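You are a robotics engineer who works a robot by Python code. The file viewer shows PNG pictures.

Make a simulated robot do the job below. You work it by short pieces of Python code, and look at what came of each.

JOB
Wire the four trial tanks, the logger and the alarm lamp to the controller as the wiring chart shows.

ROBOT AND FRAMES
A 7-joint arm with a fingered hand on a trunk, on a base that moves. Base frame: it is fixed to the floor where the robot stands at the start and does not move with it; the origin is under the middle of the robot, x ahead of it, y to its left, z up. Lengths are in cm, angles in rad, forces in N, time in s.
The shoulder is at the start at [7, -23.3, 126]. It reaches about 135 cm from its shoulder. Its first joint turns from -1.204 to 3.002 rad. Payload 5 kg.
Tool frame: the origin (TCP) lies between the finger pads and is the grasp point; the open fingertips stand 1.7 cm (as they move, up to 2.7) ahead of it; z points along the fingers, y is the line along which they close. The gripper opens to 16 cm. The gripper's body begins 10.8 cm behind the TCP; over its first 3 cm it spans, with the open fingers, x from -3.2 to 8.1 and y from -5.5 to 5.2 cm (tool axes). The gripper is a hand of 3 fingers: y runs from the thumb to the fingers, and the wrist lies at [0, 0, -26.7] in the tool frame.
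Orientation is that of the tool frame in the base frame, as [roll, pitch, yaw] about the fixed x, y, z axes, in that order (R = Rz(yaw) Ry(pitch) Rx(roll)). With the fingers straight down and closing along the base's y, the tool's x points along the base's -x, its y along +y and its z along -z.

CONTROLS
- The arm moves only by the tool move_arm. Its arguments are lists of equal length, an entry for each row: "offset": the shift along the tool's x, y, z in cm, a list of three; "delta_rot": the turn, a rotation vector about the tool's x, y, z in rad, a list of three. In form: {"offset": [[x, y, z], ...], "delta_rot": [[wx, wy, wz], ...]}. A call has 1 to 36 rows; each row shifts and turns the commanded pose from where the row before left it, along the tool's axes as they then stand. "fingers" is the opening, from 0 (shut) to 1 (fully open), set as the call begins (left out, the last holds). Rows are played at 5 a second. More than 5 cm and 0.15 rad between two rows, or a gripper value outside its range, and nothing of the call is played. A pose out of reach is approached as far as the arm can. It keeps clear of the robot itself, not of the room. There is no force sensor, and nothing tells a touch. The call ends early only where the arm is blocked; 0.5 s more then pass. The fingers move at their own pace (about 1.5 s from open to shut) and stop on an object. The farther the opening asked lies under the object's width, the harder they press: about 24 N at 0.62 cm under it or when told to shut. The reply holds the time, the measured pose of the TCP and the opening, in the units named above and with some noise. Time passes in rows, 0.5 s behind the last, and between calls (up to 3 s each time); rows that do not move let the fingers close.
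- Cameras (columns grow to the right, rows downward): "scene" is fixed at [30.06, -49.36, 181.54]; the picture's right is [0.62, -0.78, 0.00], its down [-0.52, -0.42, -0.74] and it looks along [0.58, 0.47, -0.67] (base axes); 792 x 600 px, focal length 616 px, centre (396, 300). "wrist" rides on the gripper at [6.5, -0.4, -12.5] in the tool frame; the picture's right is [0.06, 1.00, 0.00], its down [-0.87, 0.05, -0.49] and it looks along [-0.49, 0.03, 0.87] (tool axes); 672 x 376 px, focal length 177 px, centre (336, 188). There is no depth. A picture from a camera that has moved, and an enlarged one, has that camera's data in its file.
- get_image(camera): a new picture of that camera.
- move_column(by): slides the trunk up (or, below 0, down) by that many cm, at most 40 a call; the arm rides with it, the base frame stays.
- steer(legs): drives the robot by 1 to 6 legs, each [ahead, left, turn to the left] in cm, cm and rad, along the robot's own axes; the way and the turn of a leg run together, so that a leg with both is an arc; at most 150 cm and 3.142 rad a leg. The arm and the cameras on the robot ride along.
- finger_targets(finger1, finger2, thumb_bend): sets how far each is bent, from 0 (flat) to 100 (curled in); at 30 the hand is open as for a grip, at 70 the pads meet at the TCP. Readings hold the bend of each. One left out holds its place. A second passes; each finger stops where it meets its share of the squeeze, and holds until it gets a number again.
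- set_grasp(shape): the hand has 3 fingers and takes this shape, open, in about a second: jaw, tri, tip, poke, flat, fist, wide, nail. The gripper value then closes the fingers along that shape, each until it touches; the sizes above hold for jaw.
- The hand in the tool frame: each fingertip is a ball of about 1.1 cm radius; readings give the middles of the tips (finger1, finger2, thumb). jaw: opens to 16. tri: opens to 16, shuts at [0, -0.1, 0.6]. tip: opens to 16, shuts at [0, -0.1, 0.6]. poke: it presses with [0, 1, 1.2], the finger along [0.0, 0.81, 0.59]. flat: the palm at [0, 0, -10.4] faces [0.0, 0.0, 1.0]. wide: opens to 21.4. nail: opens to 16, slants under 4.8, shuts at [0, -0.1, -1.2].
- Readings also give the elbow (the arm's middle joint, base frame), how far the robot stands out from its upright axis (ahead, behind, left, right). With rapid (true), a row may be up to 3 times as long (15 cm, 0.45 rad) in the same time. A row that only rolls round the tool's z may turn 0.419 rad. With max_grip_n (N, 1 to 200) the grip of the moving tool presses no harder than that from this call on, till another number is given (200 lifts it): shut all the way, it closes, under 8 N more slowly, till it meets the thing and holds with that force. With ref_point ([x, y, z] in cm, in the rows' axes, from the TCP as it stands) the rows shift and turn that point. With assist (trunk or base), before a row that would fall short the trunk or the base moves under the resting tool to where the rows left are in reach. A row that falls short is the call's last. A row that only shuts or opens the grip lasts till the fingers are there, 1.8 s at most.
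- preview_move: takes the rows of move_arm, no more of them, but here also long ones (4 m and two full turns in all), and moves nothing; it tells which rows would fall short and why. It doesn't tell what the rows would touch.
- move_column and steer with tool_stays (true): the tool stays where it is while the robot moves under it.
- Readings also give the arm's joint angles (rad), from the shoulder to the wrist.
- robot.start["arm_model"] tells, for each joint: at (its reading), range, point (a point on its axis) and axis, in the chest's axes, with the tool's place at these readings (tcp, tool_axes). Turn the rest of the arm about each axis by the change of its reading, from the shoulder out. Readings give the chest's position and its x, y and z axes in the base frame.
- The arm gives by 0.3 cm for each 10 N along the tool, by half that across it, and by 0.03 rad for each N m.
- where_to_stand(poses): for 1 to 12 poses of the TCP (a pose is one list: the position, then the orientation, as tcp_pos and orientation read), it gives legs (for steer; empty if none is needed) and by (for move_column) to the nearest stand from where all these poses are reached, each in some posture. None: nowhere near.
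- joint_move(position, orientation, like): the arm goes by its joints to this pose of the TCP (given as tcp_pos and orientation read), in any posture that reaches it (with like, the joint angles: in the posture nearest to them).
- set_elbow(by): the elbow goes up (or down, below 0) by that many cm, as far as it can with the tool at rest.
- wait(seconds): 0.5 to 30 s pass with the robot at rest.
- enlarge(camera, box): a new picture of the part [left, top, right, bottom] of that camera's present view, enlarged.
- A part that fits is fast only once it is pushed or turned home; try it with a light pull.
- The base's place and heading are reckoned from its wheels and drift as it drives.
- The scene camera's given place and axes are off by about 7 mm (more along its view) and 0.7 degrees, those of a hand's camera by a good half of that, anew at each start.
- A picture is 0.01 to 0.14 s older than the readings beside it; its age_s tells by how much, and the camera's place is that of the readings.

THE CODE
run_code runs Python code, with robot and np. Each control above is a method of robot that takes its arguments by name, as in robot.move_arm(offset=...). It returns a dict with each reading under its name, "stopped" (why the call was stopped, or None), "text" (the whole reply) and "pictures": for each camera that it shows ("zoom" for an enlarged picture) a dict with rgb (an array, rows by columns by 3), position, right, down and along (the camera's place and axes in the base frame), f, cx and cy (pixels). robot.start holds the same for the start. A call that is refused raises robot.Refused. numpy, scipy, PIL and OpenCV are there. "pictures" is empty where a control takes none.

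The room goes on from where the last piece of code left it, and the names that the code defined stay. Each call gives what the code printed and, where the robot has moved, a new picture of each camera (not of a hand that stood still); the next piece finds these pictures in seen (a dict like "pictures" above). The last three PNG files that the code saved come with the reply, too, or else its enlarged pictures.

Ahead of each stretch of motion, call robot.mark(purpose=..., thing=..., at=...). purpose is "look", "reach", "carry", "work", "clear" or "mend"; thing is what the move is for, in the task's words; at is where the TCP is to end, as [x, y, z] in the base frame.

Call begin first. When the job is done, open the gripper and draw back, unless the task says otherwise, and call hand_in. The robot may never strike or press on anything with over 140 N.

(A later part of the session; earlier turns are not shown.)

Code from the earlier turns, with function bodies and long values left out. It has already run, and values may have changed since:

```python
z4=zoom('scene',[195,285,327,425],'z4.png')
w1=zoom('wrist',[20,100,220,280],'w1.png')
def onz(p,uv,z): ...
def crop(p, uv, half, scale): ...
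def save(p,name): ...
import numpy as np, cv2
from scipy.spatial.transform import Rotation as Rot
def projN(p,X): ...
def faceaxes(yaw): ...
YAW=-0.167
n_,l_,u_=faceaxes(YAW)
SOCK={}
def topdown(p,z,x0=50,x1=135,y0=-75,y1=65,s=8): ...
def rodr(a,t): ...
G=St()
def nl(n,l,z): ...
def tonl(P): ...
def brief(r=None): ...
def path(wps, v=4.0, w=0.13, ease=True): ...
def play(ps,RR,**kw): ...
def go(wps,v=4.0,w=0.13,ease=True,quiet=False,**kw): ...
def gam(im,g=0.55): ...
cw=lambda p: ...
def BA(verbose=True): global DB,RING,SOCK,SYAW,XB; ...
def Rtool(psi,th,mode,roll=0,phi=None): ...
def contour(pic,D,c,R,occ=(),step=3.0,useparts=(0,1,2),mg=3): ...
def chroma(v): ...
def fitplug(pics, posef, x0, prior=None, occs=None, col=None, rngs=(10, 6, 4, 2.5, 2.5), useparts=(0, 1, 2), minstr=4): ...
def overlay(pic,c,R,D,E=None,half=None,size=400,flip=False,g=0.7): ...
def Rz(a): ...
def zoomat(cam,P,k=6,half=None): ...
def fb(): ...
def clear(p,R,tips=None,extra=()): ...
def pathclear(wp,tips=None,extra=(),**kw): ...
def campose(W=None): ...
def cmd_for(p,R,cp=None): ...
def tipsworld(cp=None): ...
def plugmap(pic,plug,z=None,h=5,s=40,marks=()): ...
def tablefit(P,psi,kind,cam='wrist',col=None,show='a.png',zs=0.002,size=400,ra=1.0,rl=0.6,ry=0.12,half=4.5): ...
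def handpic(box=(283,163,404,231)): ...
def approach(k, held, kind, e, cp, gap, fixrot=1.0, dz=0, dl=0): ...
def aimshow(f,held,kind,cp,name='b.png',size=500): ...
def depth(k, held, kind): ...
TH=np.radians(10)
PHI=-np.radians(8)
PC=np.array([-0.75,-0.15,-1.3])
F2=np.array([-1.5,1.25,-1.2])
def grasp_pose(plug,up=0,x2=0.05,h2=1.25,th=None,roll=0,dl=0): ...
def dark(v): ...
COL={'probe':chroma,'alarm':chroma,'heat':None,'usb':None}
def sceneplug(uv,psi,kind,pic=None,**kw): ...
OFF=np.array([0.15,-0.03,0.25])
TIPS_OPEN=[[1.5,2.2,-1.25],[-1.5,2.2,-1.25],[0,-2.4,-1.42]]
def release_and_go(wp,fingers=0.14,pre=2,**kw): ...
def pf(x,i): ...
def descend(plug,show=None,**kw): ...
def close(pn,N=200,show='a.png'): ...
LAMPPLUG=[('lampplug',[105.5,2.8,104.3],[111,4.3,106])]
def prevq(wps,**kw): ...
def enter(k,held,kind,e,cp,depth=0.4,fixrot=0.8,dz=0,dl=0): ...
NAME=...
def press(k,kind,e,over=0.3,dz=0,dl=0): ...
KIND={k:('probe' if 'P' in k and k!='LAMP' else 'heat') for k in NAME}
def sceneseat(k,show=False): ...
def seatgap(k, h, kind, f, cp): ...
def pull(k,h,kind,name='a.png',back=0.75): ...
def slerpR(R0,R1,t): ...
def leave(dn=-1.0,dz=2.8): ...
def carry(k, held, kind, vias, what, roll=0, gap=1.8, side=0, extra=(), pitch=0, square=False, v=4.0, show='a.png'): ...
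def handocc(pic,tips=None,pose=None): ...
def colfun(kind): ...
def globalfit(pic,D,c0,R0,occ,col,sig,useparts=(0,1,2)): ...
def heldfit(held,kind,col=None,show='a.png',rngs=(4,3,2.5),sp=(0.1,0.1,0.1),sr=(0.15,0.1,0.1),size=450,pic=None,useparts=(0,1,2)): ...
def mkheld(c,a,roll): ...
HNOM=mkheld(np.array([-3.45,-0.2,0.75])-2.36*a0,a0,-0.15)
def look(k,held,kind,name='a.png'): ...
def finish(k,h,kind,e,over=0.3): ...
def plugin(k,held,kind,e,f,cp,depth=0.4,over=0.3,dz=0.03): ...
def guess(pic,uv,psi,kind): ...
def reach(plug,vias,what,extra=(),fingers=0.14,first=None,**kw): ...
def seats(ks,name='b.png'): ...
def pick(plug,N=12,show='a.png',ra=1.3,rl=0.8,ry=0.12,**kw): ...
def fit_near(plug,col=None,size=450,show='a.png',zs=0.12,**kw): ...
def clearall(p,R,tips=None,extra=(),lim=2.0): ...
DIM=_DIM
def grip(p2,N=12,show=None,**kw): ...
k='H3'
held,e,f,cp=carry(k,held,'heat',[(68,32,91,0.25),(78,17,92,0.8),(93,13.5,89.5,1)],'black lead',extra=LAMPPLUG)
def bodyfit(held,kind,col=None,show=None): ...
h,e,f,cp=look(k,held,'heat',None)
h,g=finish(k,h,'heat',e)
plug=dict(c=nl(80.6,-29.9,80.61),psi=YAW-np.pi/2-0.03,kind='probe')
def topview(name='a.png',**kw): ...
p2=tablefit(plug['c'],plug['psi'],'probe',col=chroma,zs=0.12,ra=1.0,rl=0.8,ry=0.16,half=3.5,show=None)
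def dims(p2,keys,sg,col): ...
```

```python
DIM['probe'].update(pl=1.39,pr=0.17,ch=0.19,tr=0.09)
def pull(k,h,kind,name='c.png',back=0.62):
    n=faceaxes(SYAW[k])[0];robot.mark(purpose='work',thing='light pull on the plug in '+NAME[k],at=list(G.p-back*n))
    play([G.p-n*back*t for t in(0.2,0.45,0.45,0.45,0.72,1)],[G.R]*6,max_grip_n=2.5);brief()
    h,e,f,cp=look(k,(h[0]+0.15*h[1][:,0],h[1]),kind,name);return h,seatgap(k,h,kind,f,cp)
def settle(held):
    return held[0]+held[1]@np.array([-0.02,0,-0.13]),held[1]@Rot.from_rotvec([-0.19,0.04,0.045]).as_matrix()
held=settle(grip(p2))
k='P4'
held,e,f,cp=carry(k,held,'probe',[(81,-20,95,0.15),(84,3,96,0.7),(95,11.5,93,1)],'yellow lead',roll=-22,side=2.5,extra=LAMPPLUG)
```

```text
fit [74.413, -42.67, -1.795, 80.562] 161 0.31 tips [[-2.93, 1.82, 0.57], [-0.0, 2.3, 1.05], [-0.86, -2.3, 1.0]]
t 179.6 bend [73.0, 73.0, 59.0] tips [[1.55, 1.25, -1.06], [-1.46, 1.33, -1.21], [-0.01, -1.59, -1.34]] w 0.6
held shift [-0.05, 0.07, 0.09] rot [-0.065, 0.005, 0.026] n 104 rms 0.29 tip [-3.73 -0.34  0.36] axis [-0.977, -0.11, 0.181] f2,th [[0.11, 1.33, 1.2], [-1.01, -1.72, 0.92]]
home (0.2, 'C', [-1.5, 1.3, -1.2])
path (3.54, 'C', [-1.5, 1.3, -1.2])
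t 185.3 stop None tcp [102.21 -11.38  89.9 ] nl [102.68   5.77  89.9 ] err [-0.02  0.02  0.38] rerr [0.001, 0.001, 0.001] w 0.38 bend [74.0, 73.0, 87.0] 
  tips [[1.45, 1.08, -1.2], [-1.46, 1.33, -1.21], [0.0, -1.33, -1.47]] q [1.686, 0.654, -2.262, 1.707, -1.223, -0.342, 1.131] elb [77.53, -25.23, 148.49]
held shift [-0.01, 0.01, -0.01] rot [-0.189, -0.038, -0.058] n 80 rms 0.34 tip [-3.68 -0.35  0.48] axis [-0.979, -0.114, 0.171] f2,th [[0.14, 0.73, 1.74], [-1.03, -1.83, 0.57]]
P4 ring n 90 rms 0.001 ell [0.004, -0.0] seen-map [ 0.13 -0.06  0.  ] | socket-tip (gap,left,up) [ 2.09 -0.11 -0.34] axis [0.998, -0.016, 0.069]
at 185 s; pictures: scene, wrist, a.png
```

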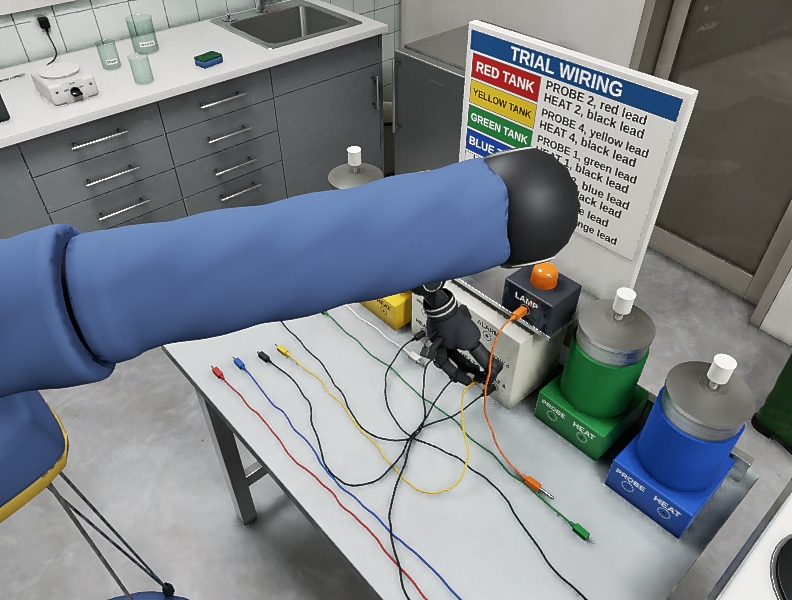

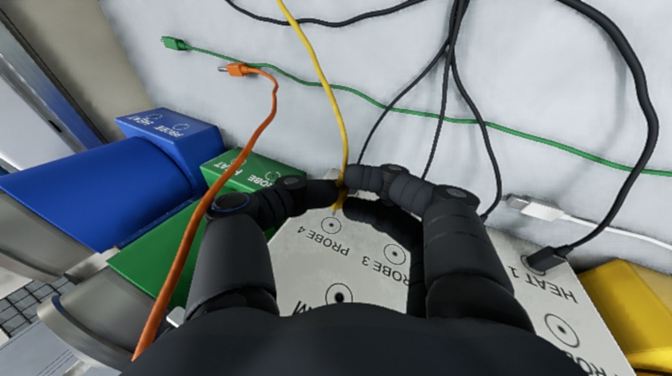

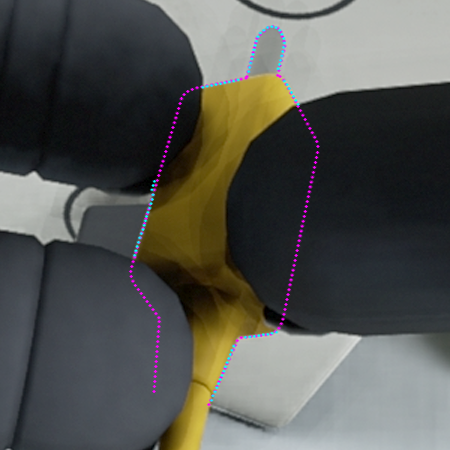

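```python
def plugin(k,held,kind,e,f,cp,depth=None,over=0.3,dz=0.0):
    depth=depth or {'heat':0.33,'probe':0.55,'alarm':1.8,'usb':0.45}[kind]
    assert f['n']>=70 and abs(e[1])<0.7 and abs(e[2])<0.7 and G.info['rms']<0.48,'aim doubtful'
    enter(k,held,kind,e,cp,depth=depth,dz=dz)
    h,e,f,cp=look(k,held,kind,'b.png');G.h=h;G.e=e
    slip=(held[0]-h[0])@held[1][:,0]
    assert e[0]<-max(0.1,depth-0.28) and slip<0.2 and abs(e[1])<0.16 and abs(e[2])<0.16,'pin has not entered'
    return finish(k,h,kind,e,over)
h,g=plugin(k,held,'probe',e,f,cp)
```

```text
t 187.3 stop None tcp [104.87 -12.12  89.75] nl [105.43   5.48  89.75] err [ 0.08 -0.09  0.37] rerr [0.002, -0.002, 0.006] w 0.38 bend [74.0, 73.0, 87.0] 
  tips [[1.45, 1.08, -1.2], [-1.46, 1.33, -1.21], [0.0, -1.33, -1.47]] q [1.676, 0.637, -2.248, 1.613, -1.216, -0.272, 1.026] elb [78.13, -24.38, 147.99]
held shift [-0.03, -0.0, -0.0] rot [0.007, 0.0, 0.004] n 57 rms 0.34 tip [-3.65 -0.34  0.48] axis [-0.979, -0.11, 0.173] f2,th [[0.17, 0.74, 1.74], [-1.01, -1.82, 0.59]]
P4 ring n 41 rms 0.002 ell [] seen-map [ 0.11 -0.11 -0.08] | socket-tip (gap,left,up) [-0.58  0.03  0.06] axis [1.0, 0.005, 0.012]
t 189.1 stop None tcp [105.71 -12.2   89.79] nl [106.27   5.54  89.79] err [-0.17  0.01  0.37] rerr [0.002, -0.0, 0.006] w 0.26 bend [74.0, 73.0, 86.0] 
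  tips [[1.48, 1.11, -1.14], [-1.52, 1.28, -1.15], [0.03, -1.15, -1.49]] q [1.672, 0.63, -2.243, 1.587, -1.215, -0.262, 1.009] elb [78.45, -23.96, 147.77]
held shift [-0.03, 0.05, -0.02] rot [-0.046, 0.008, -0.007] n 54 rms 0.34 tip [-3.62 -0.33  0.52] axis [-0.977, -0.12, 0.177] f2,th [[0.25, 0.6, 1.72], [-1.03, -1.75, 0.6]]
P4 ring n 23 rms 0.002 ell [] seen-map [-0.05 -0.09  0.01] | socket-tip (gap,left,up) [-1.46  0.04  0.06] axis [1.0, -0.008, 0.012]
  GAP 0.02
t 190.5 stop None tcp [105.55 -12.03  89.83] nl [106.08   5.68  89.83] err [0.28 0.06 0.41] rerr [0.001, -0.005, 0.007] w 0.21 bend [74.0, 73.0, 85.0] 
  tips [[1.48, 1.11, -1.14], [-1.52, 1.28, -1.15], [0.02, -1.33, -1.32]] q [1.674, 0.634, -2.241, 1.595, -1.216, -0.269, 1.016] elb [78.04, -24.25, 148.09]
held shift [-0.11, -0.07, -0.02] rot [0.032, 0.004, 0.015] n 57 rms 0.40 tip [-3.65 -0.37  0.54] axis [-0.976, -0.108, 0.187] f2,th [[0.22, 0.72, 1.72], [-1.03, -1.73, 0.45]]
P4 ring n 26 rms 0.002 ell [] seen-map [ 0.02 -0.09 -0.04] | socket-tip (gap,left,up) [-1.35  0.02 -0.  ] axis [1.0, -0.0, 0.002]
  GAP 0.04
at 191 s; pictures: scene, wrist, b.png, c.png
```

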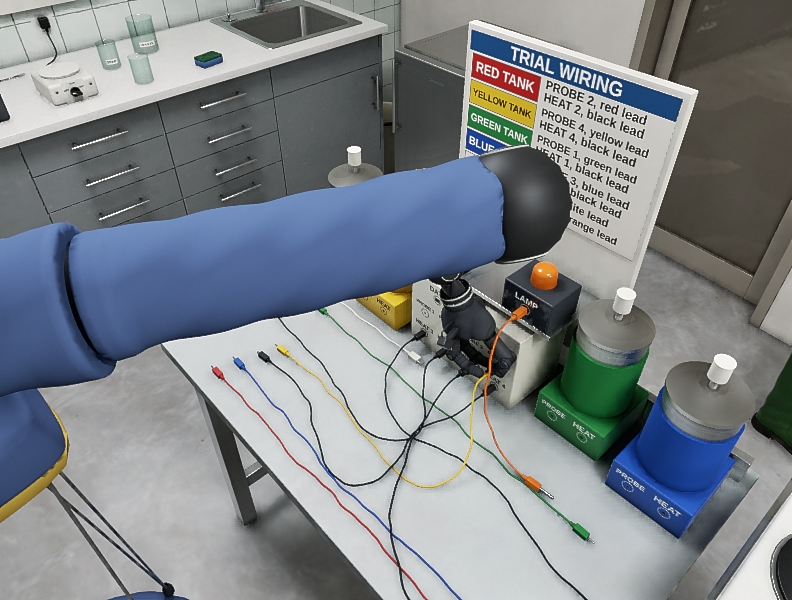

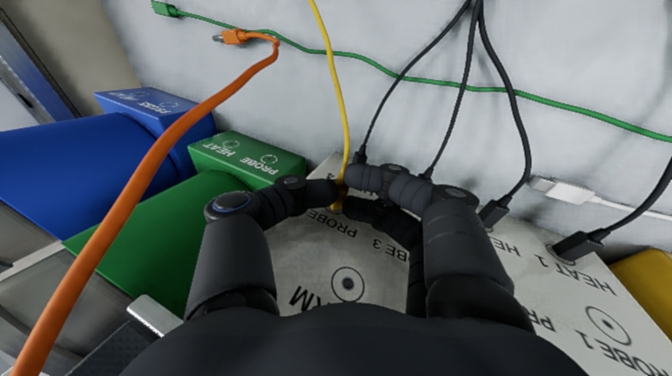

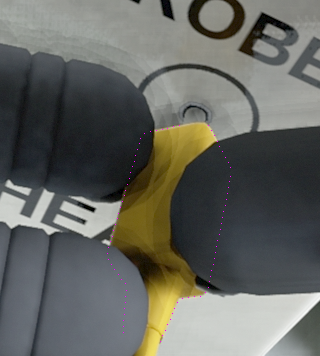

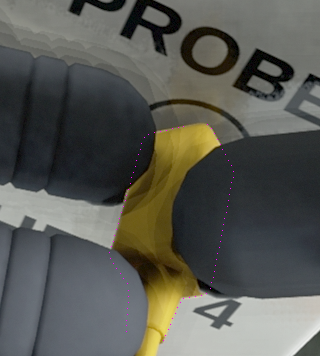

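```python
PLUGGED=['LAMP','H1','H2','H3','H4','P4']
def plugboxes(skip=()):
    B=[]
    for k_ in PLUGGED:
        if k_ in skip: continue
        s=tonl(SOCK[k_]);B+=[(k_,[s[0]-2.9,s[1]-0.8,s[2]-0.8],[s[0],s[1]+0.8,s[2]+0.8]),(k_+'c',[s[0]-5.5,s[1]-0.4,s[2]-0.5],[s[0]-2.8,s[1]+0.4,s[2]+0.4])]
    return B
def sock_grasp(k,th,roll,x2=-0.05,h2=1.35):
    n,l,u=faceaxes(SYAW[k]);c=SOCK[k]-1.42*n;p,R=grasp_pose(dict(c=c,psi=SYAW[k]),x2=x2,h2=h2,th=np.radians(th));Rr=rodr(n,np.radians(roll))
    return c+Rr@(p-c),Rr@R
for th_ in(12,20):
    for ro in(-12,-15,-18,-21): print(th_,ro,clearall(*sock_grasp('H3',th_,ro),TIPS_OPEN,extra=plugboxes(['H3']),lim=1.2))
save(np.zeros((8,8,3),np.uint8),'a.png')
```

```text
12 -12 {'C': (0.43, [-1.5, 2.2, -1.2]), 'H2': (-0.36, [-1.5, 4.8, -2.0]), 'H2c': (0.02, [1.5, 5.4, -2.9]), 'P4': (-0.47, [0.0, -6.4, -5.0]), 'P4c': (-0.06, [0.0, -6.4, -5.0])}
12 -15 {'C': (0.43, [-1.5, 2.2, -1.2]), 'H2': (-0.68, [-1.5, 5.4, -2.9]), 'H2c': (-0.18, [1.5, 5.4, -2.9]), 'P4': (-0.14, [0.0, -6.4, -5.0]), 'P4c': (0.27, [0.0, -6.4, -5.0])}
12 -18 {'C': (0.43, [-1.5, 2.2, -1.2]), 'H2': (-1.0, [-1.5, 5.4, -2.9]), 'H2c': (-0.4, [-1.5, 5.4, -2.9]), 'P4': (0.21, [0.0, -6.4, -5.0]), 'P4c': (0.63, [0.0, -6.4, -5.0])}
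12 -21 {'C': (0.43, [-1.5, 2.2, -1.2]), 'H2': (-1.18, [-1.5, 5.4, -2.9]), 'H2c': (-0.74, [1.5, 6.0, -3.8]), 'P4': (0.57, [0.0, -6.4, -5.0]), 'P4c': (1.02, [0.0, -6.4, -5.0])}
20 -12 {'C': (0.43, [-1.5, 2.2, -1.2]), 'H2': (-0.49, [-1.5, 5.4, -2.9]), 'H2c': (-0.21, [1.5, 6.0, -3.8]), 'P4': (-0.48, [0.0, -6.4, -5.0]), 'P4c': (-0.1, [0.0, -6.4, -5.0])}
20 -15 {'C': (0.43, [-1.5, 2.2, -1.2]), 'H2': (-0.81, [-1.5, 5.4, -2.9]), 'H2c': (-0.51, [1.5, 6.0, -3.8]), 'P4': (-0.16, [0.0, -6.4, -5.0]), 'P4c': (0.22, [0.0, -6.4, -5.0])}
20 -18 {'C': (0.43, [-1.5, 2.2, -1.2]), 'H2': (-1.14, [-1.5, 5.4, -2.9]), 'H2c': (-0.76, [1.5, 6.0, -3.8]), 'P4': (0.17, [0.0, -6.4, -5.0]), 'P4c': (0.55, [0.0, -6.4, -5.0])}
20 -21 {'C': (0.43, [-1.5, 2.2, -1.2]), 'H2': (-1.18, [-1.5, 5.4, -2.9]), 'H2c': (-0.83, [1.5, 6.0, -3.8]), 'P4': (0.51, [0.0, -6.4, -5.0]), 'P4c': (0.92, [0.0, -6.4, -5.0])}
at 191 s; pictures: a.png
```

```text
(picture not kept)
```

```python
def boot_pose(k,x2,up=0,roll=-10,th=10):
    global PHI
    p0=PHI;PHI=0.0
    try: p,R=sock_grasp(k,th,roll,x2=x2,h2=1.45+up)
    finally: PHI=p0
    return p,R
TB=[[1.5,1.35,-1.2],[-1.5,1.35,-1.2],[0,-1.5,-1.35]]
for ro in(-6,-9,-12): print(ro,clearall(*boot_pose('H3',-2.0,roll=ro),TB,extra=plugboxes(['H3']),lim=1.5))
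p,R=boot_pose('H3',-2.6,up=2.0,roll=-11)
wp=[(G.p-0.8*n_-G.R[:,2]*2.4,G.R,1.3),(p+nl(0,0.3,4.2),R,2),(p-OFF,R,1.5)]
ps,RR=path(wp,v=2,w=0.08)
print([min([v[0] for v in clearall(p_,R_,TIPS_OPEN,extra=plugboxes(),lim=9).values()]) for p_,R_ in zip(ps,RR)])
print([min(clearall(p_,R_,TIPS_OPEN,extra=plugboxes(),lim=9).items(),key=lambda kv:kv[1][0])[0] for p_,R_ in zip(ps,RR)])
save(np.zeros((8,8,3),np.uint8),'a.png')
```

```text
-6 {'H2': (0.95, [-1.5, 4.0, -1.9]), 'H2c': (1.27, [1.5, 4.7, -2.8]), 'P4': (1.24, [0.0, -6.0, -5.0]), 'P4c': (-0.16, [0.0, -6.0, -5.0])}
-9 {'H2': (0.71, [-1.5, 4.7, -2.8]), 'H2c': (1.04, [1.5, 4.7, -2.8]), 'P4': (1.36, [0.0, -6.0, -5.0]), 'P4c': (0.13, [0.0, -6.0, -5.0])}
-12 {'H2': (0.45, [-1.5, 4.7, -2.8]), 'H2c': (0.78, [-1.5, 4.7, -2.8]), 'P4c': (0.44, [0.0, -6.0, -5.0])}
[0.58, 1.03, 1.71, 2.01, 2.47, 2.74, 2.84, 2.44, 1.83, 1.25, 0.85]
['P4c', 'P4c', 'C', 'P4', 'C', 'C', 'C', 'P4c', 'P4c', 'P4c', 'P4c']
at 191 s; pictures: a.png
```

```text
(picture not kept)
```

```python
robot.mark(purpose='mend',thing='press the black plug in HEAT 3 fully home',at=list(boot_pose('H3',-1.9,roll=-11)[0]))
r=release_and_go(wp,v=2,w=0.08)
def seenplug(k,roll=0,show='a.png'):
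    cp=campose();n,l,u=faceaxes(SYAW[k]);D=DIM[KIND[k]];c0=SOCK[k]-1.45*n;R0=np.c_[n,l,u]@rodr([1,0,0],roll)
    pic=zoomat('wrist',c0,half=3.2);occ=handocc(pic,pose=cp);col=colfun(KIND[k]);sig=np.array([0.2,0.2,0.1,0.1,0.02,0.02])
    mu=globalfit(pic,D,c0,R0,occ,col,sig,(0,2));pf=lambda x,i:(c0+R0@x[:3],R0@Rot.from_rotvec(x[3:]).as_matrix(),D)
    x,info=fitplug([pic],pf,mu,occs=[occ],col=col,prior=lambda x:0.5*x/sig,rngs=(3,2.5),useparts=(0,2));c,R,_=pf(x,0)
    print('seen plug',(c-c0)@np.c_[n,l,u],x[3:].round(3),info['n'],info['rms'],'tips',((tipsworld(cp)-c)@np.c_[n,l,u]).round(2).tolist())
    if show: save(overlay(pic,c,R,D,E=info['E'][0],size=400,flip=True,half=150),show)
    return c-c0,cp
d,cp=seenplug('H3',-0.2)
```

```text
t 194.2 stop None tcp [103.93  -3.91  85.97] nl [103.13  13.42  85.97] err [0.11 0.01 0.31] rerr [-0.004, -0.0, 0.004] w 2.06 bend [70.0, 70.0, 55.0] 
  tips [[1.46, 2.19, -1.26], [-1.47, 2.16, -1.27], [0.0, -2.28, -1.33]] q [1.597, 0.648, -2.157, 1.642, -1.112, -0.262, 1.159] elb [77.76, -24.62, 144.69]
seen plug [ 0.24 -0.2  -0.21] [-0.01 -0.04 -0.01] 131 0.3070769733262098 tips [[-5.88, 2.93, 2.79], [-2.99, 3.01, 3.3], [-4.44, -1.39, 3.98]]
at 194 s; pictures: scene, wrist, a.png
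```

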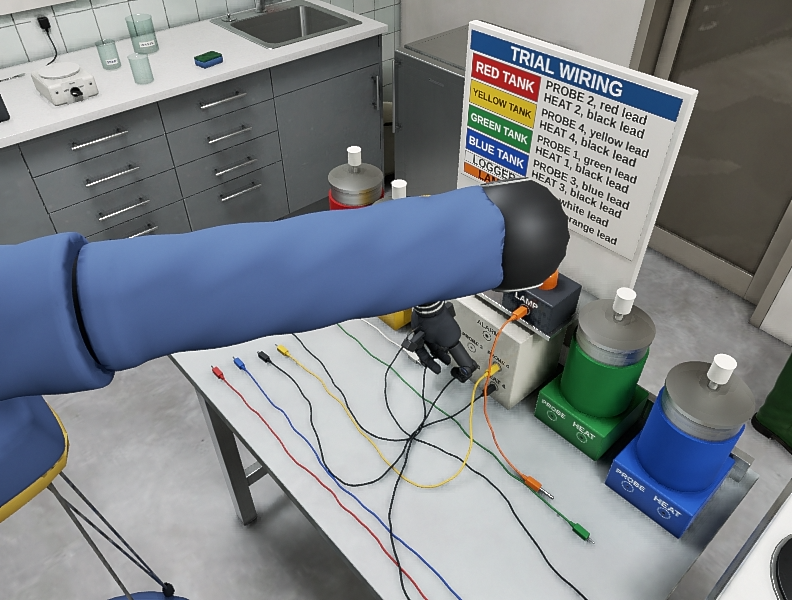

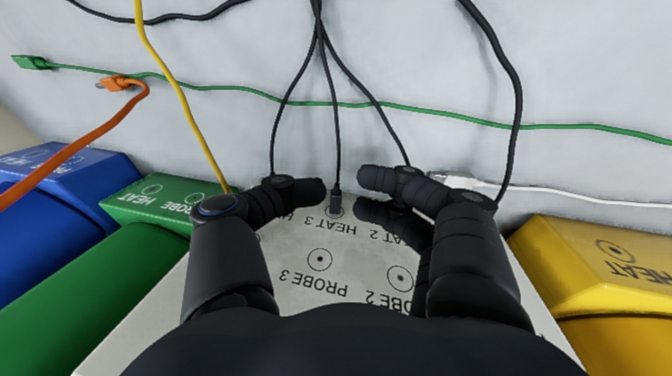

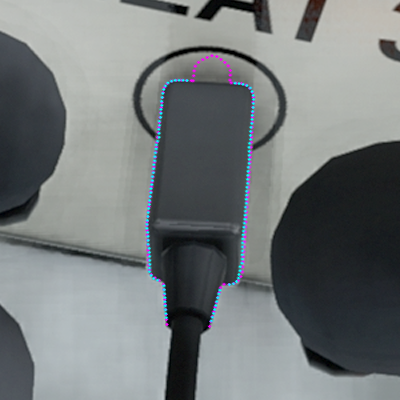

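```python
n,l,u=faceaxes(SYAW['H3'])
p,R=boot_pose('H3',-2.5,roll=-11);T=cmd_for(p+0.8*d-0.1*l,R,cp)
r=go([(T[0]+0.8*(-R[:,2]),T[1],0.8),(T[0],T[1],0.5)],fingers=0.035)
d2,cp=seenplug('H3',-0.2,show='b.png')
c=SOCK['H3']-1.45*n+d2;f2=(tipsworld(cp)[1]-c)@np.c_[n,l,u];print('f2',f2)
assert 1.0<f2[1]<1.75 and 1.0<f2[2]<1.7
robot.mark(purpose='work',thing='press the black plug in HEAT 3 fully home',at=list(G.p+(-1.65-f2[0])*n))
r=go([(G.p+(-1.65-f2[0])*n,G.R)],v=0.25)
d3,cp=seenplug('H3',-0.2)
```

```text
t 195.7 stop None tcp [104.37  -4.48  83.79] nl [103.66  12.93  83.79] err [0.21 0.01 0.36] rerr [-0.001, -0.002, 0.006] w 0.54 bend [73.0, 73.0, 60.0] 
  tips [[1.58, 1.29, -1.14], [-1.46, 1.27, -1.14], [-0.04, -1.43, -1.36]] q [1.576, 0.644, -2.175, 1.613, -1.07, -0.265, 1.136] elb [77.95, -24.55, 143.34]
seen plug [ 0.11 -0.08 -0.23] [-0.01 -0.03 -0.01] 84 0.2759901464349953 tips [[-5.45, 1.58, 0.65], [-2.46, 1.66, 1.18], [-3.9, -1.0, 1.66]]
f2 [-2.46  1.66  1.18]
t 197.1 stop None tcp [105.08  -4.64  83.72] nl [104.39  12.89  83.72] err [ 0.12 -0.01  0.29] rerr [-0.001, -0.002, 0.006] w 0.53 bend [73.0, 73.0, 60.0] 
  tips [[1.58, 1.29, -1.14], [-1.46, 1.27, -1.14], [-0.04, -1.43, -1.36]] q [1.574, 0.637, -2.171, 1.592, -1.068, -0.257, 1.124] elb [77.94, -24.12, 143.49]
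seen plug [ 0.15 -0.   -0.27] [-0.02 -0.05 -0.01] 76 0.25831994131656827 tips [[-4.63, 1.62, 0.62], [-1.64, 1.7, 1.15], [-3.07, -0.96, 1.63]]
at 197 s; pictures: scene, wrist, b.png, a.png
```

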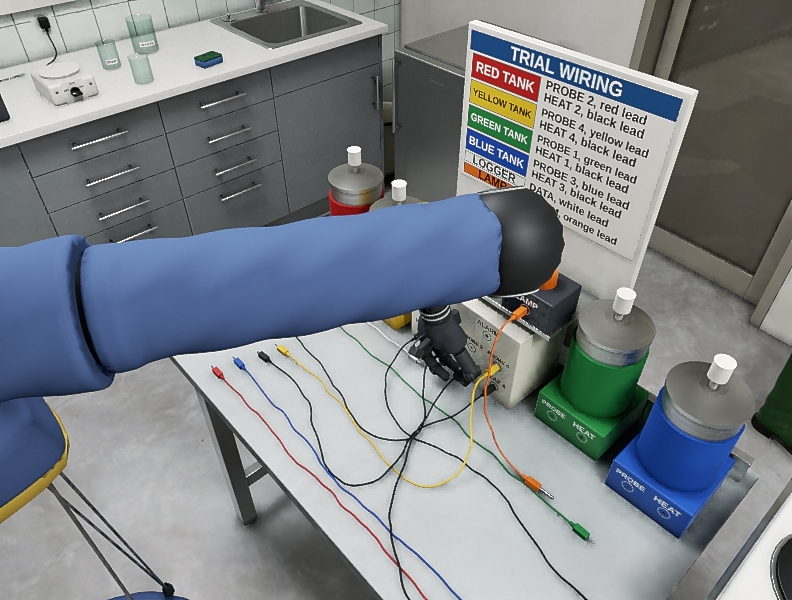

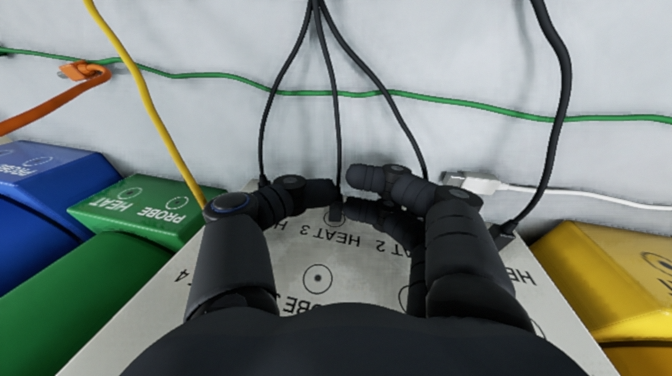

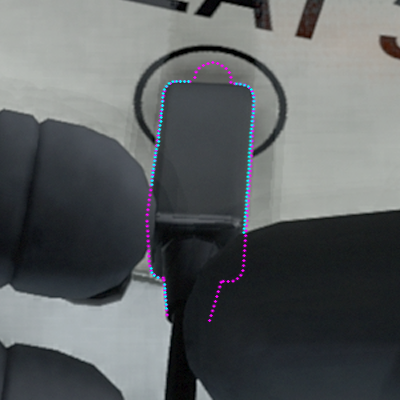

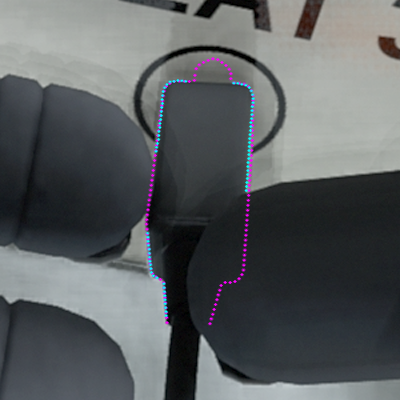

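```python
pc,Rc=campose();adv=1.3
cl=clearall(pc+adv*n-0.8*d3,Rc,extra=plugboxes(['H3']),lim=1.5);print(cl)
if min(v[0] for v in cl.values())>-0.15:
    r=go([(G.p+adv*n-0.1*u,G.R)],v=0.25)
    d4,cp=seenplug('H3',-0.2)
```

```text
{'C': (0.59, [-1.5, 3.9, -1.8]), 'H2': (0.33, [-1.5, 4.6, -2.8]), 'H2c': (0.54, [1.6, 4.7, -2.8]), 'P4': (0.25, [0.0, -5.9, -5.0]), 'P4c': (0.39, [0.0, -5.9, -5.0])}
t 199.2 stop None tcp [105.71  -4.75  83.62] nl [105.03  12.89  83.62] err [-0.52  0.11  0.29] rerr [-0.001, 0.001, 0.004] w 0.62 bend [73.0, 73.0, 60.0] 
  tips [[1.58, 1.29, -1.14], [-1.46, 1.27, -1.14], [-0.04, -1.43, -1.36]] q [1.567, 0.632, -2.166, 1.564, -1.068, -0.243, 1.108] elb [78.23, -23.97, 143.18]
seen plug [ 0.21 -0.08 -0.23] [-0.02 -0.03  0.01] 65 0.31147238390074916 tips [[-3.97, 1.52, 0.5], [-0.98, 1.61, 1.02], [-2.41, -1.05, 1.5]]
at 199 s; pictures: scene, wrist, a.png
```

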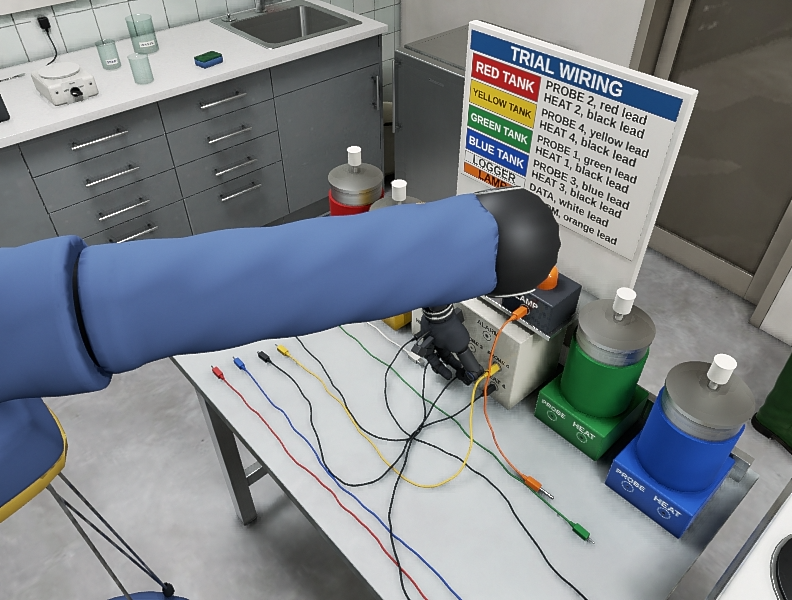

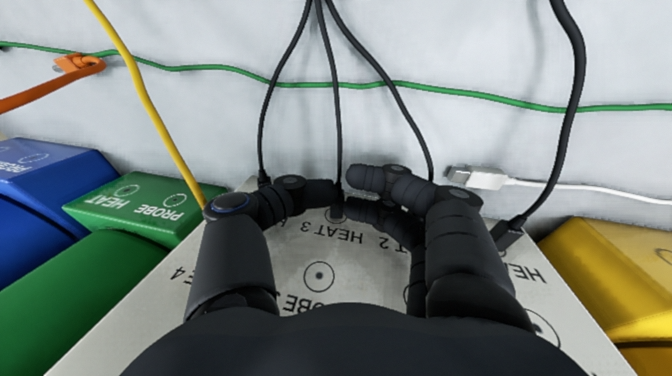

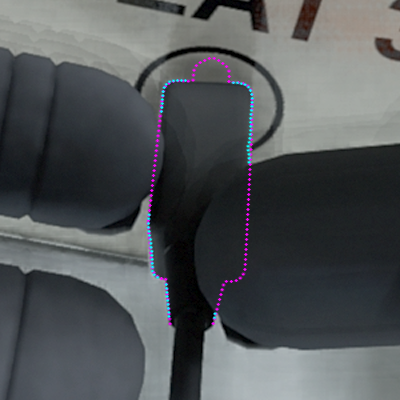

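```python
def grasp_pose(plug,up=0,x2=0.03,h2=1.36,th=None,roll=-0.025,dl=0):
    R=Rtool(plug['psi'],TH if th is None else th,2,roll);Rp=Rz(plug['psi']);c=plug['c']
    f=Rp.T@R@F2;m=Rp.T@R@PC
    return c+Rp@np.array([x2-f[0],dl-m[1],h2-f[2]+up]),R
def reach(plug,vias,what,extra=None,fingers=0.14,first=None,pre=2,**kw):
    p,R=grasp_pose(plug,up=3.0,**kw);extra=plugboxes([G.last]) if extra is None else extra
    wp=(first or [leave()])+[(nl(*x[:3]),slerpR(G.R,R,x[3])) for x in vias]+[(p+nl(0,0,3.5),slerpR(G.R,R,0.95),3.5),(p-OFF,R,2.0)]
    pc=pathclear(wp,TIPS_OPEN,extra=extra);print('path',pc,'grasp',clear(*grasp_pose(plug,**kw),TIPS_OPEN,extra));assert pc[0]>-0.1
    assert prevq(wp)
    robot.mark(purpose='reach',thing=what,at=list(grasp_pose(plug,**kw)[0]))
    return release_and_go(wp,fingers=fingers,pre=pre)
def hoverfit(plug,ra=1.0,rl=0.8,ry=0.12,show='a.png'):
    p2=tablefit(plug['c'],plug['psi'],plug['kind'],col=COL[plug['kind']],zs=0.12,ra=ra,rl=rl,ry=ry,half=3.8,show=None)
    if show: save(cv2.resize(plugmap(zoomat('wrist',p2['c'],half=7),p2),(300,300),interpolation=cv2.INTER_AREA),show)
    assert abs(p2['c'][2]-80.6)<0.3,'fit doubtful';return p2
def grip(p2,N=12,show=None,**kw):
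    pn=descend(p2,**kw);G.pn=pn
    T=(tipsworld()-pn['c'])@Rz(pn['psi'])
    assert -0.3<T[1][0]<0.3 and 0.95<T[1][2]<1.65 and abs(T[1][1]+T[2][1])<0.9,'stance doubtful'
    return close(pn,N,show)
G.last='H3'
plug=sceneplug((301,335),YAW+np.pi/2,'probe',pic=z4,ry=0.2,show=None)
reach(plug,[(99,16,92.5,0.08),(86,34,93,0.55)],'blue lead, left plug',first=[(G.p-1.3*n,G.R,0.7),(G.p-2.0*n-3*G.R[:,2],G.R,1.5)],pre=0)
seats(['H2','H3','H4','P4'])
p2=hoverfit(plug)
```

```text
plug [80.946, 36.689, 1.394, 80.61] nl [73.72 49.63 80.61] n 72 rms 0.30 sdz 0.00
path (-0.55, 'H2', [-1.5, 5.4, -2.9]) grasp (24.96, 'Y', [0.0, -6.4, -5.0])
Traceback (most recent call last):
  File "code91", line 24, in <module>
    reach(plug,[(99,16,92.5,0.08),(86,34,93,0.55)],'blue lead, left plug',first=[(G.p-1.3*n,G.R,0.7),(G.p-2.0*n-3*G.R[:,2],G.R,1.5)],pre=0)
    ~~~~~^^^^^^^^^^^^^^^^^^^^^^^^^^^^^^^^^^^^^^^^^^^^^^^^^^^^^^^^^^^^^^^^^^^^^^^^^^^^^^^^^^^^^^^^^^^^^^^^^^^^^^^^^^^^^^^^^^^^^^^^^^^^^^^^^^
  File "code91", line 9, in reach
    pc=pathclear(wp,TIPS_OPEN,extra=extra);print('path',pc,'grasp',clear(*grasp_pose(plug,**kw),TIPS_OPEN,extra));assert pc[0]>-0.1
                                                                                                                         ^^^^^^^^^^
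AssertionError
at 199 s; pictures: 626_zoom.png
```

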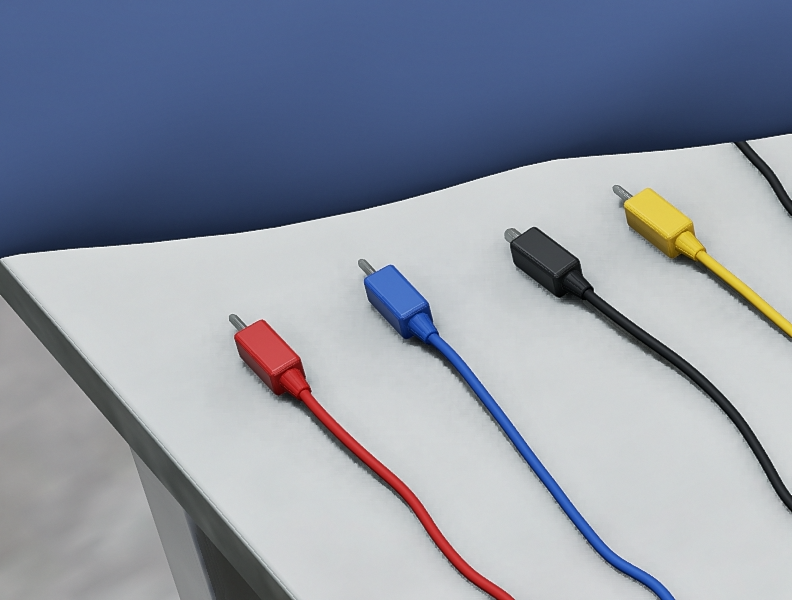

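```python
robot.mark(purpose='clear',thing='black plug in HEAT 3',at=list(G.p-2*n-3*G.R[:,2]))
go([(G.p-1.5*n,G.R,0.8),(G.p-2.2*n-3.2*G.R[:,2],G.R,1.5)],quiet=True)
reach(plug,[(86,34,94,0.55)],'blue lead, left plug',first=[(nl(99,17,92.5),slerpR(G.R,grasp_pose(plug)[1],0.08))],pre=0)
seats(['H2','H3','H4','P4'])
p2=hoverfit(plug)
```

```text
path (2.6, 'P4c', [0.0, -5.1, -3.0]) grasp (24.96, 'Y', [0.0, -6.4, -5.0])
t 205.1 stop None tcp [80.25 35.64 83.86] nl [73.21 48.48 83.86] err [-0.35 -0.04  0.51] rerr [0.004, -0.0, 0.006] w 2.07 bend [70.0, 70.0, 55.0] 
  tips [[1.6, 2.22, -1.18], [-1.5, 2.08, -1.16], [0.07, -2.31, -1.36]] q [1.534, 0.291, -2.15, 1.998, -0.862, -0.333, 0.051] elb [85.62, -6.35, 140.97]
H2 gap 0.02 roll -0.16 pitch -0.010 yaw 0.031 n 66 rms 0.26
H3 gap 0.06 roll -0.17 pitch -0.021 yaw 0.029 n 69 rms 0.30
H4 gap 0.03 roll -0.59 pitch -0.006 yaw 0.017 n 67 rms 0.25
P4 gap 0.03 roll 0.76 pitch 0.003 yaw 0.021 n 66 rms 0.22
plug [81.013, 36.785, 1.396, 80.321] nl [73.77 49.74 80.32] n 143 rms 0.41 sdz 0.04
at 205 s; pictures: scene, wrist, b.png, a.png
```

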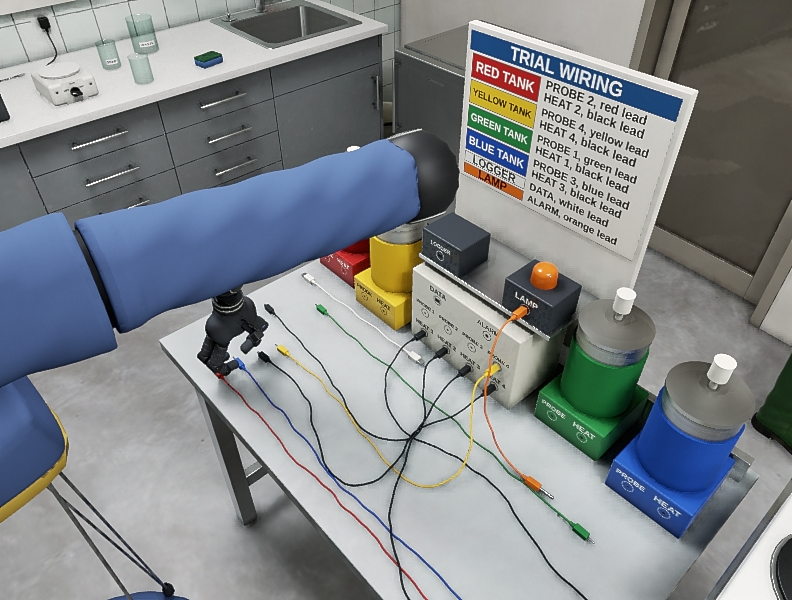

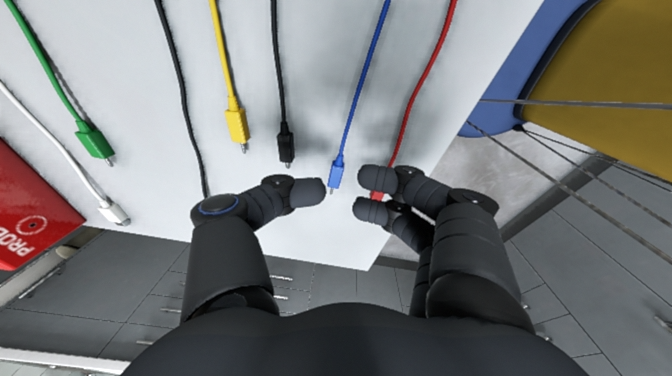

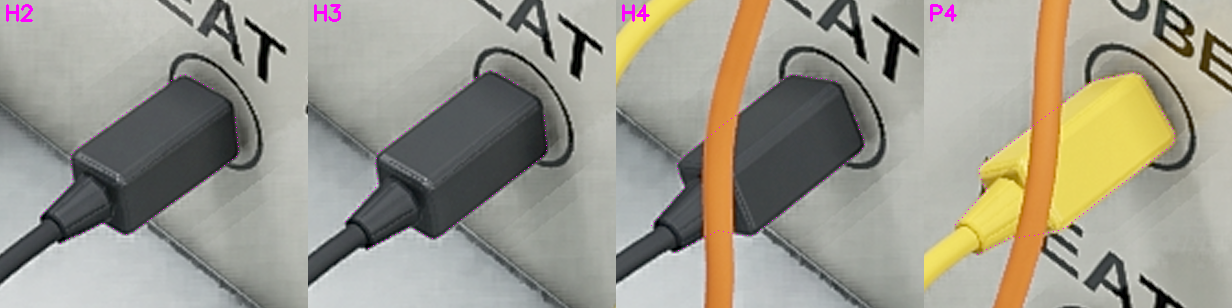

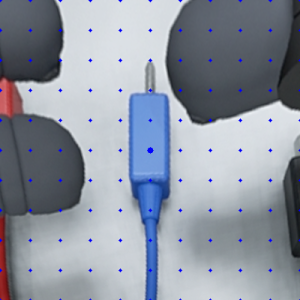

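```python
p3=tablefit(p2['c'],p2['psi'],'probe',col=None,zs=0.12,ra=0.3,rl=0.2,ry=0,half=3.8,show=None)
p2=tablefit(p2['c'],p2['psi'],'probe',col=chroma,zs=0.035,ra=0.3,rl=0.2,ry=0,half=3.8,show=None)
held=settle(grip(p2))
k='P3'
held,e,f,cp=carry(k,held,'probe',[(75,39,93,0.25),(82,19,96,0.8),(93,13.5,94,1)],'blue lead',extra=plugboxes())
```

```text
plug [81.004, 36.652, 1.396, 80.498] nl [73.78 49.61 80.5 ] n 146 rms 0.34 sdz 0.04
plug [81.008, 36.638, 1.397, 80.515] nl [73.79 49.59 80.52] n 146 rms 0.57 sdz 0.03
fit [80.986, 36.786, 1.395, 80.381] 153 0.34 tips [[-3.2, 1.94, 0.89], [-0.15, 2.25, 1.4], [-1.11, -2.31, 1.55]]
t 208.0 bend [73.0, 73.0, 60.0] tips [[1.46, 1.36, -1.22], [-1.54, 1.22, -1.18], [0.0, -1.42, -1.3]] w 0.54
held shift [0.01, 0.06, 0.03] rot [-0.068, -0.003, 0.001] n 95 rms 0.32 tip [-3.83 -0.43  0.75] axis [-0.975, -0.137, 0.173] f2,th [[0.0, 1.25, 1.53], [-1.16, -1.57, 1.33]]
home (0.24, 'C', [-1.5, 1.2, -1.2])
path (2.12, 'P4c', [0.0, -4.3, -2.9])
t 212.8 stop None tcp [103.43  -4.45  90.22] nl [102.73  12.8   90.22] err [ 0.13 -0.03  0.35] rerr [0.001, 0.001, 0.006] w 0.0 bend [77.0, 74.0, 61.0] 
  tips [[1.46, 0.53, -1.58], [-1.48, 1.08, -1.28], [-0.05, -1.53, -1.09]] q [1.679, 0.805, -2.161, 1.77, -0.956, -0.223, 1.0] elb [72.52, -31.86, 147.24]
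held shift [0.05, -0.04, 0.21] rot [0.602, -0.252, -0.044] n 71 rms 0.41 tip [-3.91 -0.5   0.13] axis [-0.987, -0.161, -0.025] f2,th [[0.18, 1.62, 0.94], [-0.82, -1.05, 1.81]]
P3 ring n 84 rms 0.001 ell [0.004, 0.0] seen-map [-0.01 -0.1  -0.  ] | socket-tip (gap,left,up) [ 2.03  0.12 -0.91] axis [0.969, -0.059, 0.239]
at 213 s; pictures: scene, wrist, a.png
```

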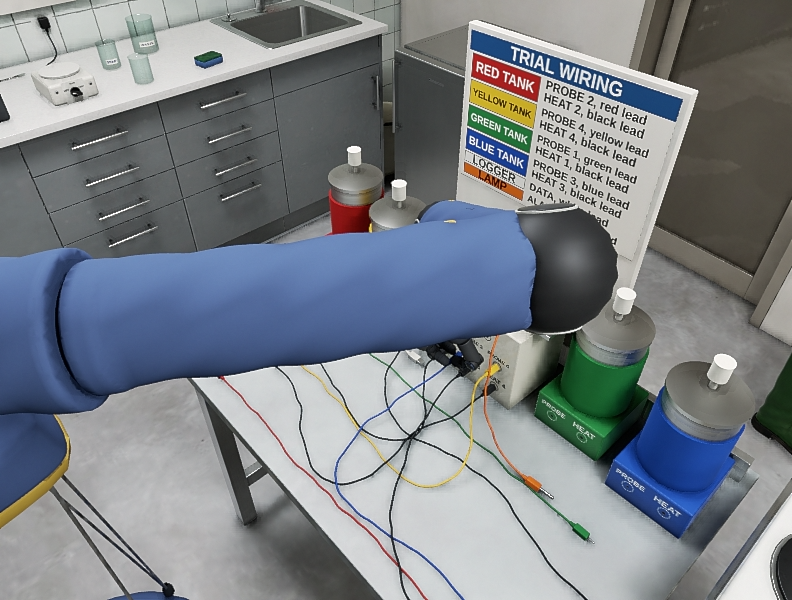

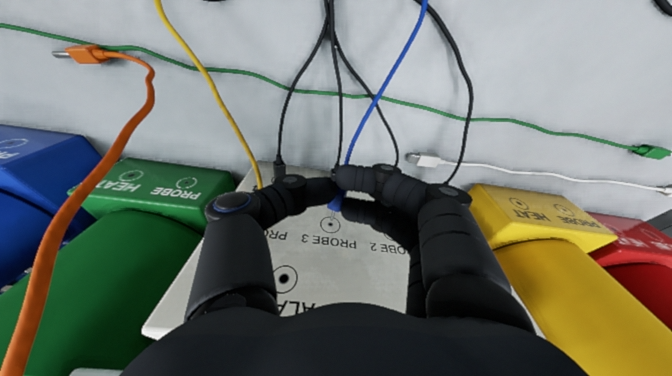

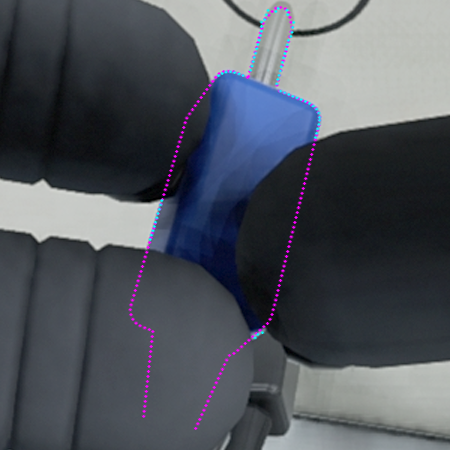

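```python
hb=held
for i in range(2): hb=heldfit(hb,'probe',sp=(0.3,0.2,0.3),sr=(0.3,0.2,0.1),size=500,pic=handpic((283,166,404,234)))
cp=campose();c=cp[0]+cp[1]@hb[0];Rw=cp[1]@hb[1];print('axis world',Rw[:,0]@np.c_[n_,l_,u_])
s=zoomat('scene',c);q=crop(s,projN(s,c),110,2.6);im=gam(q['rgb'],0.6).copy()
for uu,vv in contour(q,DIM['probe'],c,Rw,step=7,mg=0)[:,4:6]: cv2.circle(im,(int(uu),int(vv)),1,(255,0,255),-1)
save(im,'b.png')
```

```text
held shift [0.09, -0.03, -0.17] rot [0.016, -0.07, 0.015] n 74 rms 0.30 tip [-3.99 -0.52  0.09] axis [-0.98, -0.172, -0.095] f2,th [[0.18, 1.67, 1.07], [-0.79, -0.97, 2.06]]
held shift [0.03, -0.01, -0.05] rot [0.006, -0.002, 0.001] n 74 rms 0.28 tip [-4.02 -0.52  0.13] axis [-0.98, -0.173, -0.097] f2,th [[0.16, 1.69, 1.11], [-0.81, -0.94, 2.11]]
axis world [ 0.95 -0.08  0.31]
at 213 s; pictures: a.png, b.png
```

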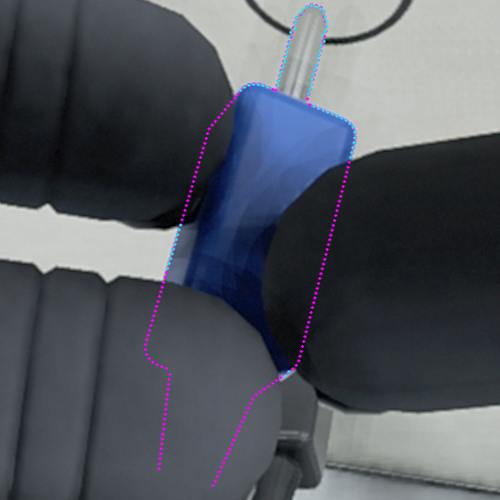

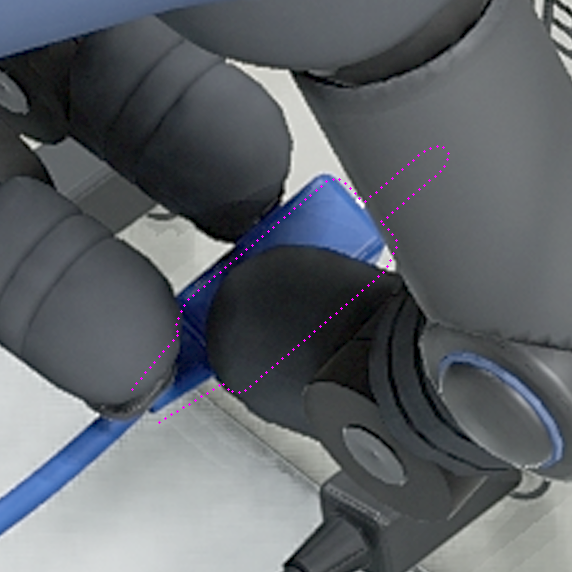

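```python
import inspect
r=robot.get_image(camera='scene'); r2=robot.get_image(camera='wrist')
from PIL import Image
Image.fromarray(r['pictures']['scene']['rgb']).save('s.png'); Image.fromarray(r2['pictures']['wrist']['rgb']).save('w.png')
print(r['text'][:1500])
```

```text
taken
at 213 s; pictures: s.png, w.png
```

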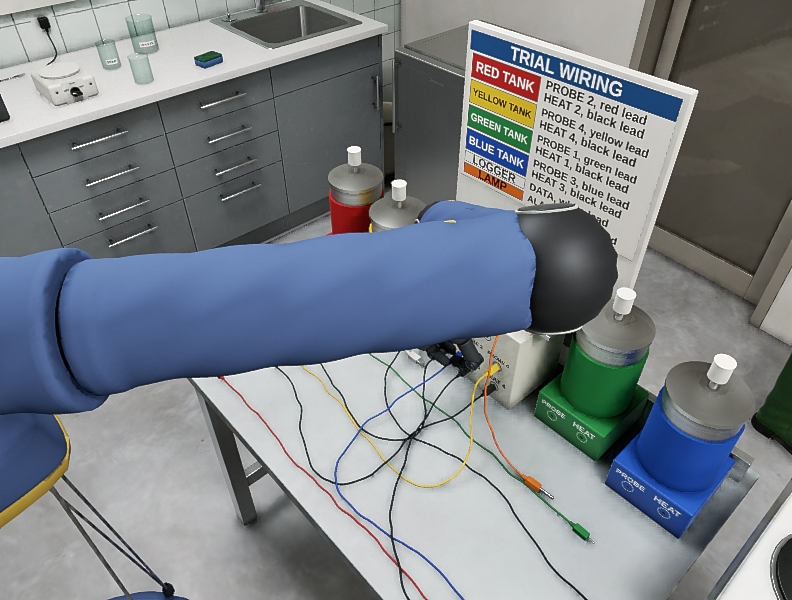

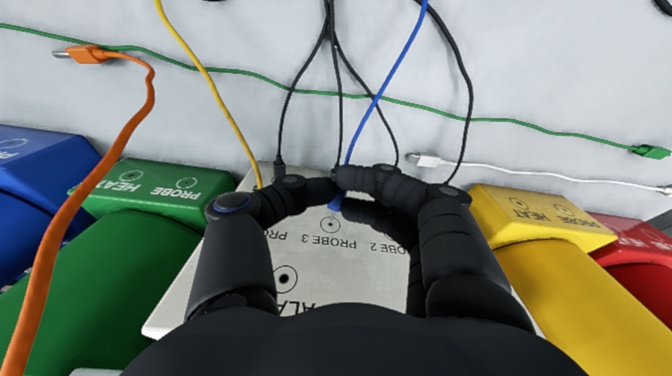

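```python
print(TH,F2,PC,HNOM,DIM,OFF,TIPS_OPEN)
save(np.zeros((4,4,3),np.uint8),'t.png')
```

```text
0.17453292519943295 [-1.5   1.25 -1.2 ] [-0.75 -0.15 -1.3 ] (array([-1.14, -0.03,  0.29]), array([[-0.98, -0.04, -0.2 ],
       [-0.07,  0.99,  0.14],
       [ 0.2 ,  0.15, -0.97]])) {'probe': {'L': 2.8, 'W': 1.28, 'H': 1.28, 'rc': 0.19, 'pl': 1.39, 'pr': 0.17, 'ch': 0.19, 'tr': 0.09, 's0': 0.445, 's1': 0.254, 'sl': 1.2}, 'heat': {'L': 2.8, 'W': 1.28, 'H': 1.28, 'rc': 0.19, 'pl': 0.96, 'pr': 0.27, 'ch': 0.214, 'tr': 0.116, 's0': 0.445, 's1': 0.254, 'sl': 1.2}, 'alarm': {'L': 2.8, 'W': 1.28, 'H': 1.28, 'rc': 0.19, 'pl': 3.0, 'pr': 0.317, 'ch': 0.214, 'tr': 0.156, 's0': 0.445, 's1': 0.254, 'sl': 1.2}, 'usb': {'L': 2.8, 'W': 1.6, 'H': 1.28, 'rc': 0.19, 'pl': 1.3, 'pw': 0.6, 'ph': 0.4, 'ch': 0.214, 'tr': 0.13, 's0': 0.445, 's1': 0.254, 'sl': 1.2}} [ 0.15 -0.03  0.25] [[1.5, 2.2, -1.25], [-1.5, 2.2, -1.25], [0, -2.4, -1.42]]
at 213 s; pictures: none, as the robot has not moved
```

```python
hb2=heldfit(hb,'probe',show='a.png',size=600)
pic=handpic((283,168,404,236)); save(gam(pic['rgb'],0.6)[::-1,::-1],'b.png')
topview('c.png',x0=60,x1=115,y0=-45,y1=60,s=8)
```

```text
held shift [-0.04, 0.02, 0.07] rot [0.0, 0.002, 0.001] n 74 rms 0.32 tip [-3.97 -0.52  0.07] axis [-0.981, -0.171, -0.096] f2,th [[0.2, 1.68, 1.04], [-0.77, -0.96, 2.04]]
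at 213 s; pictures: a.png, b.png, c.png
```

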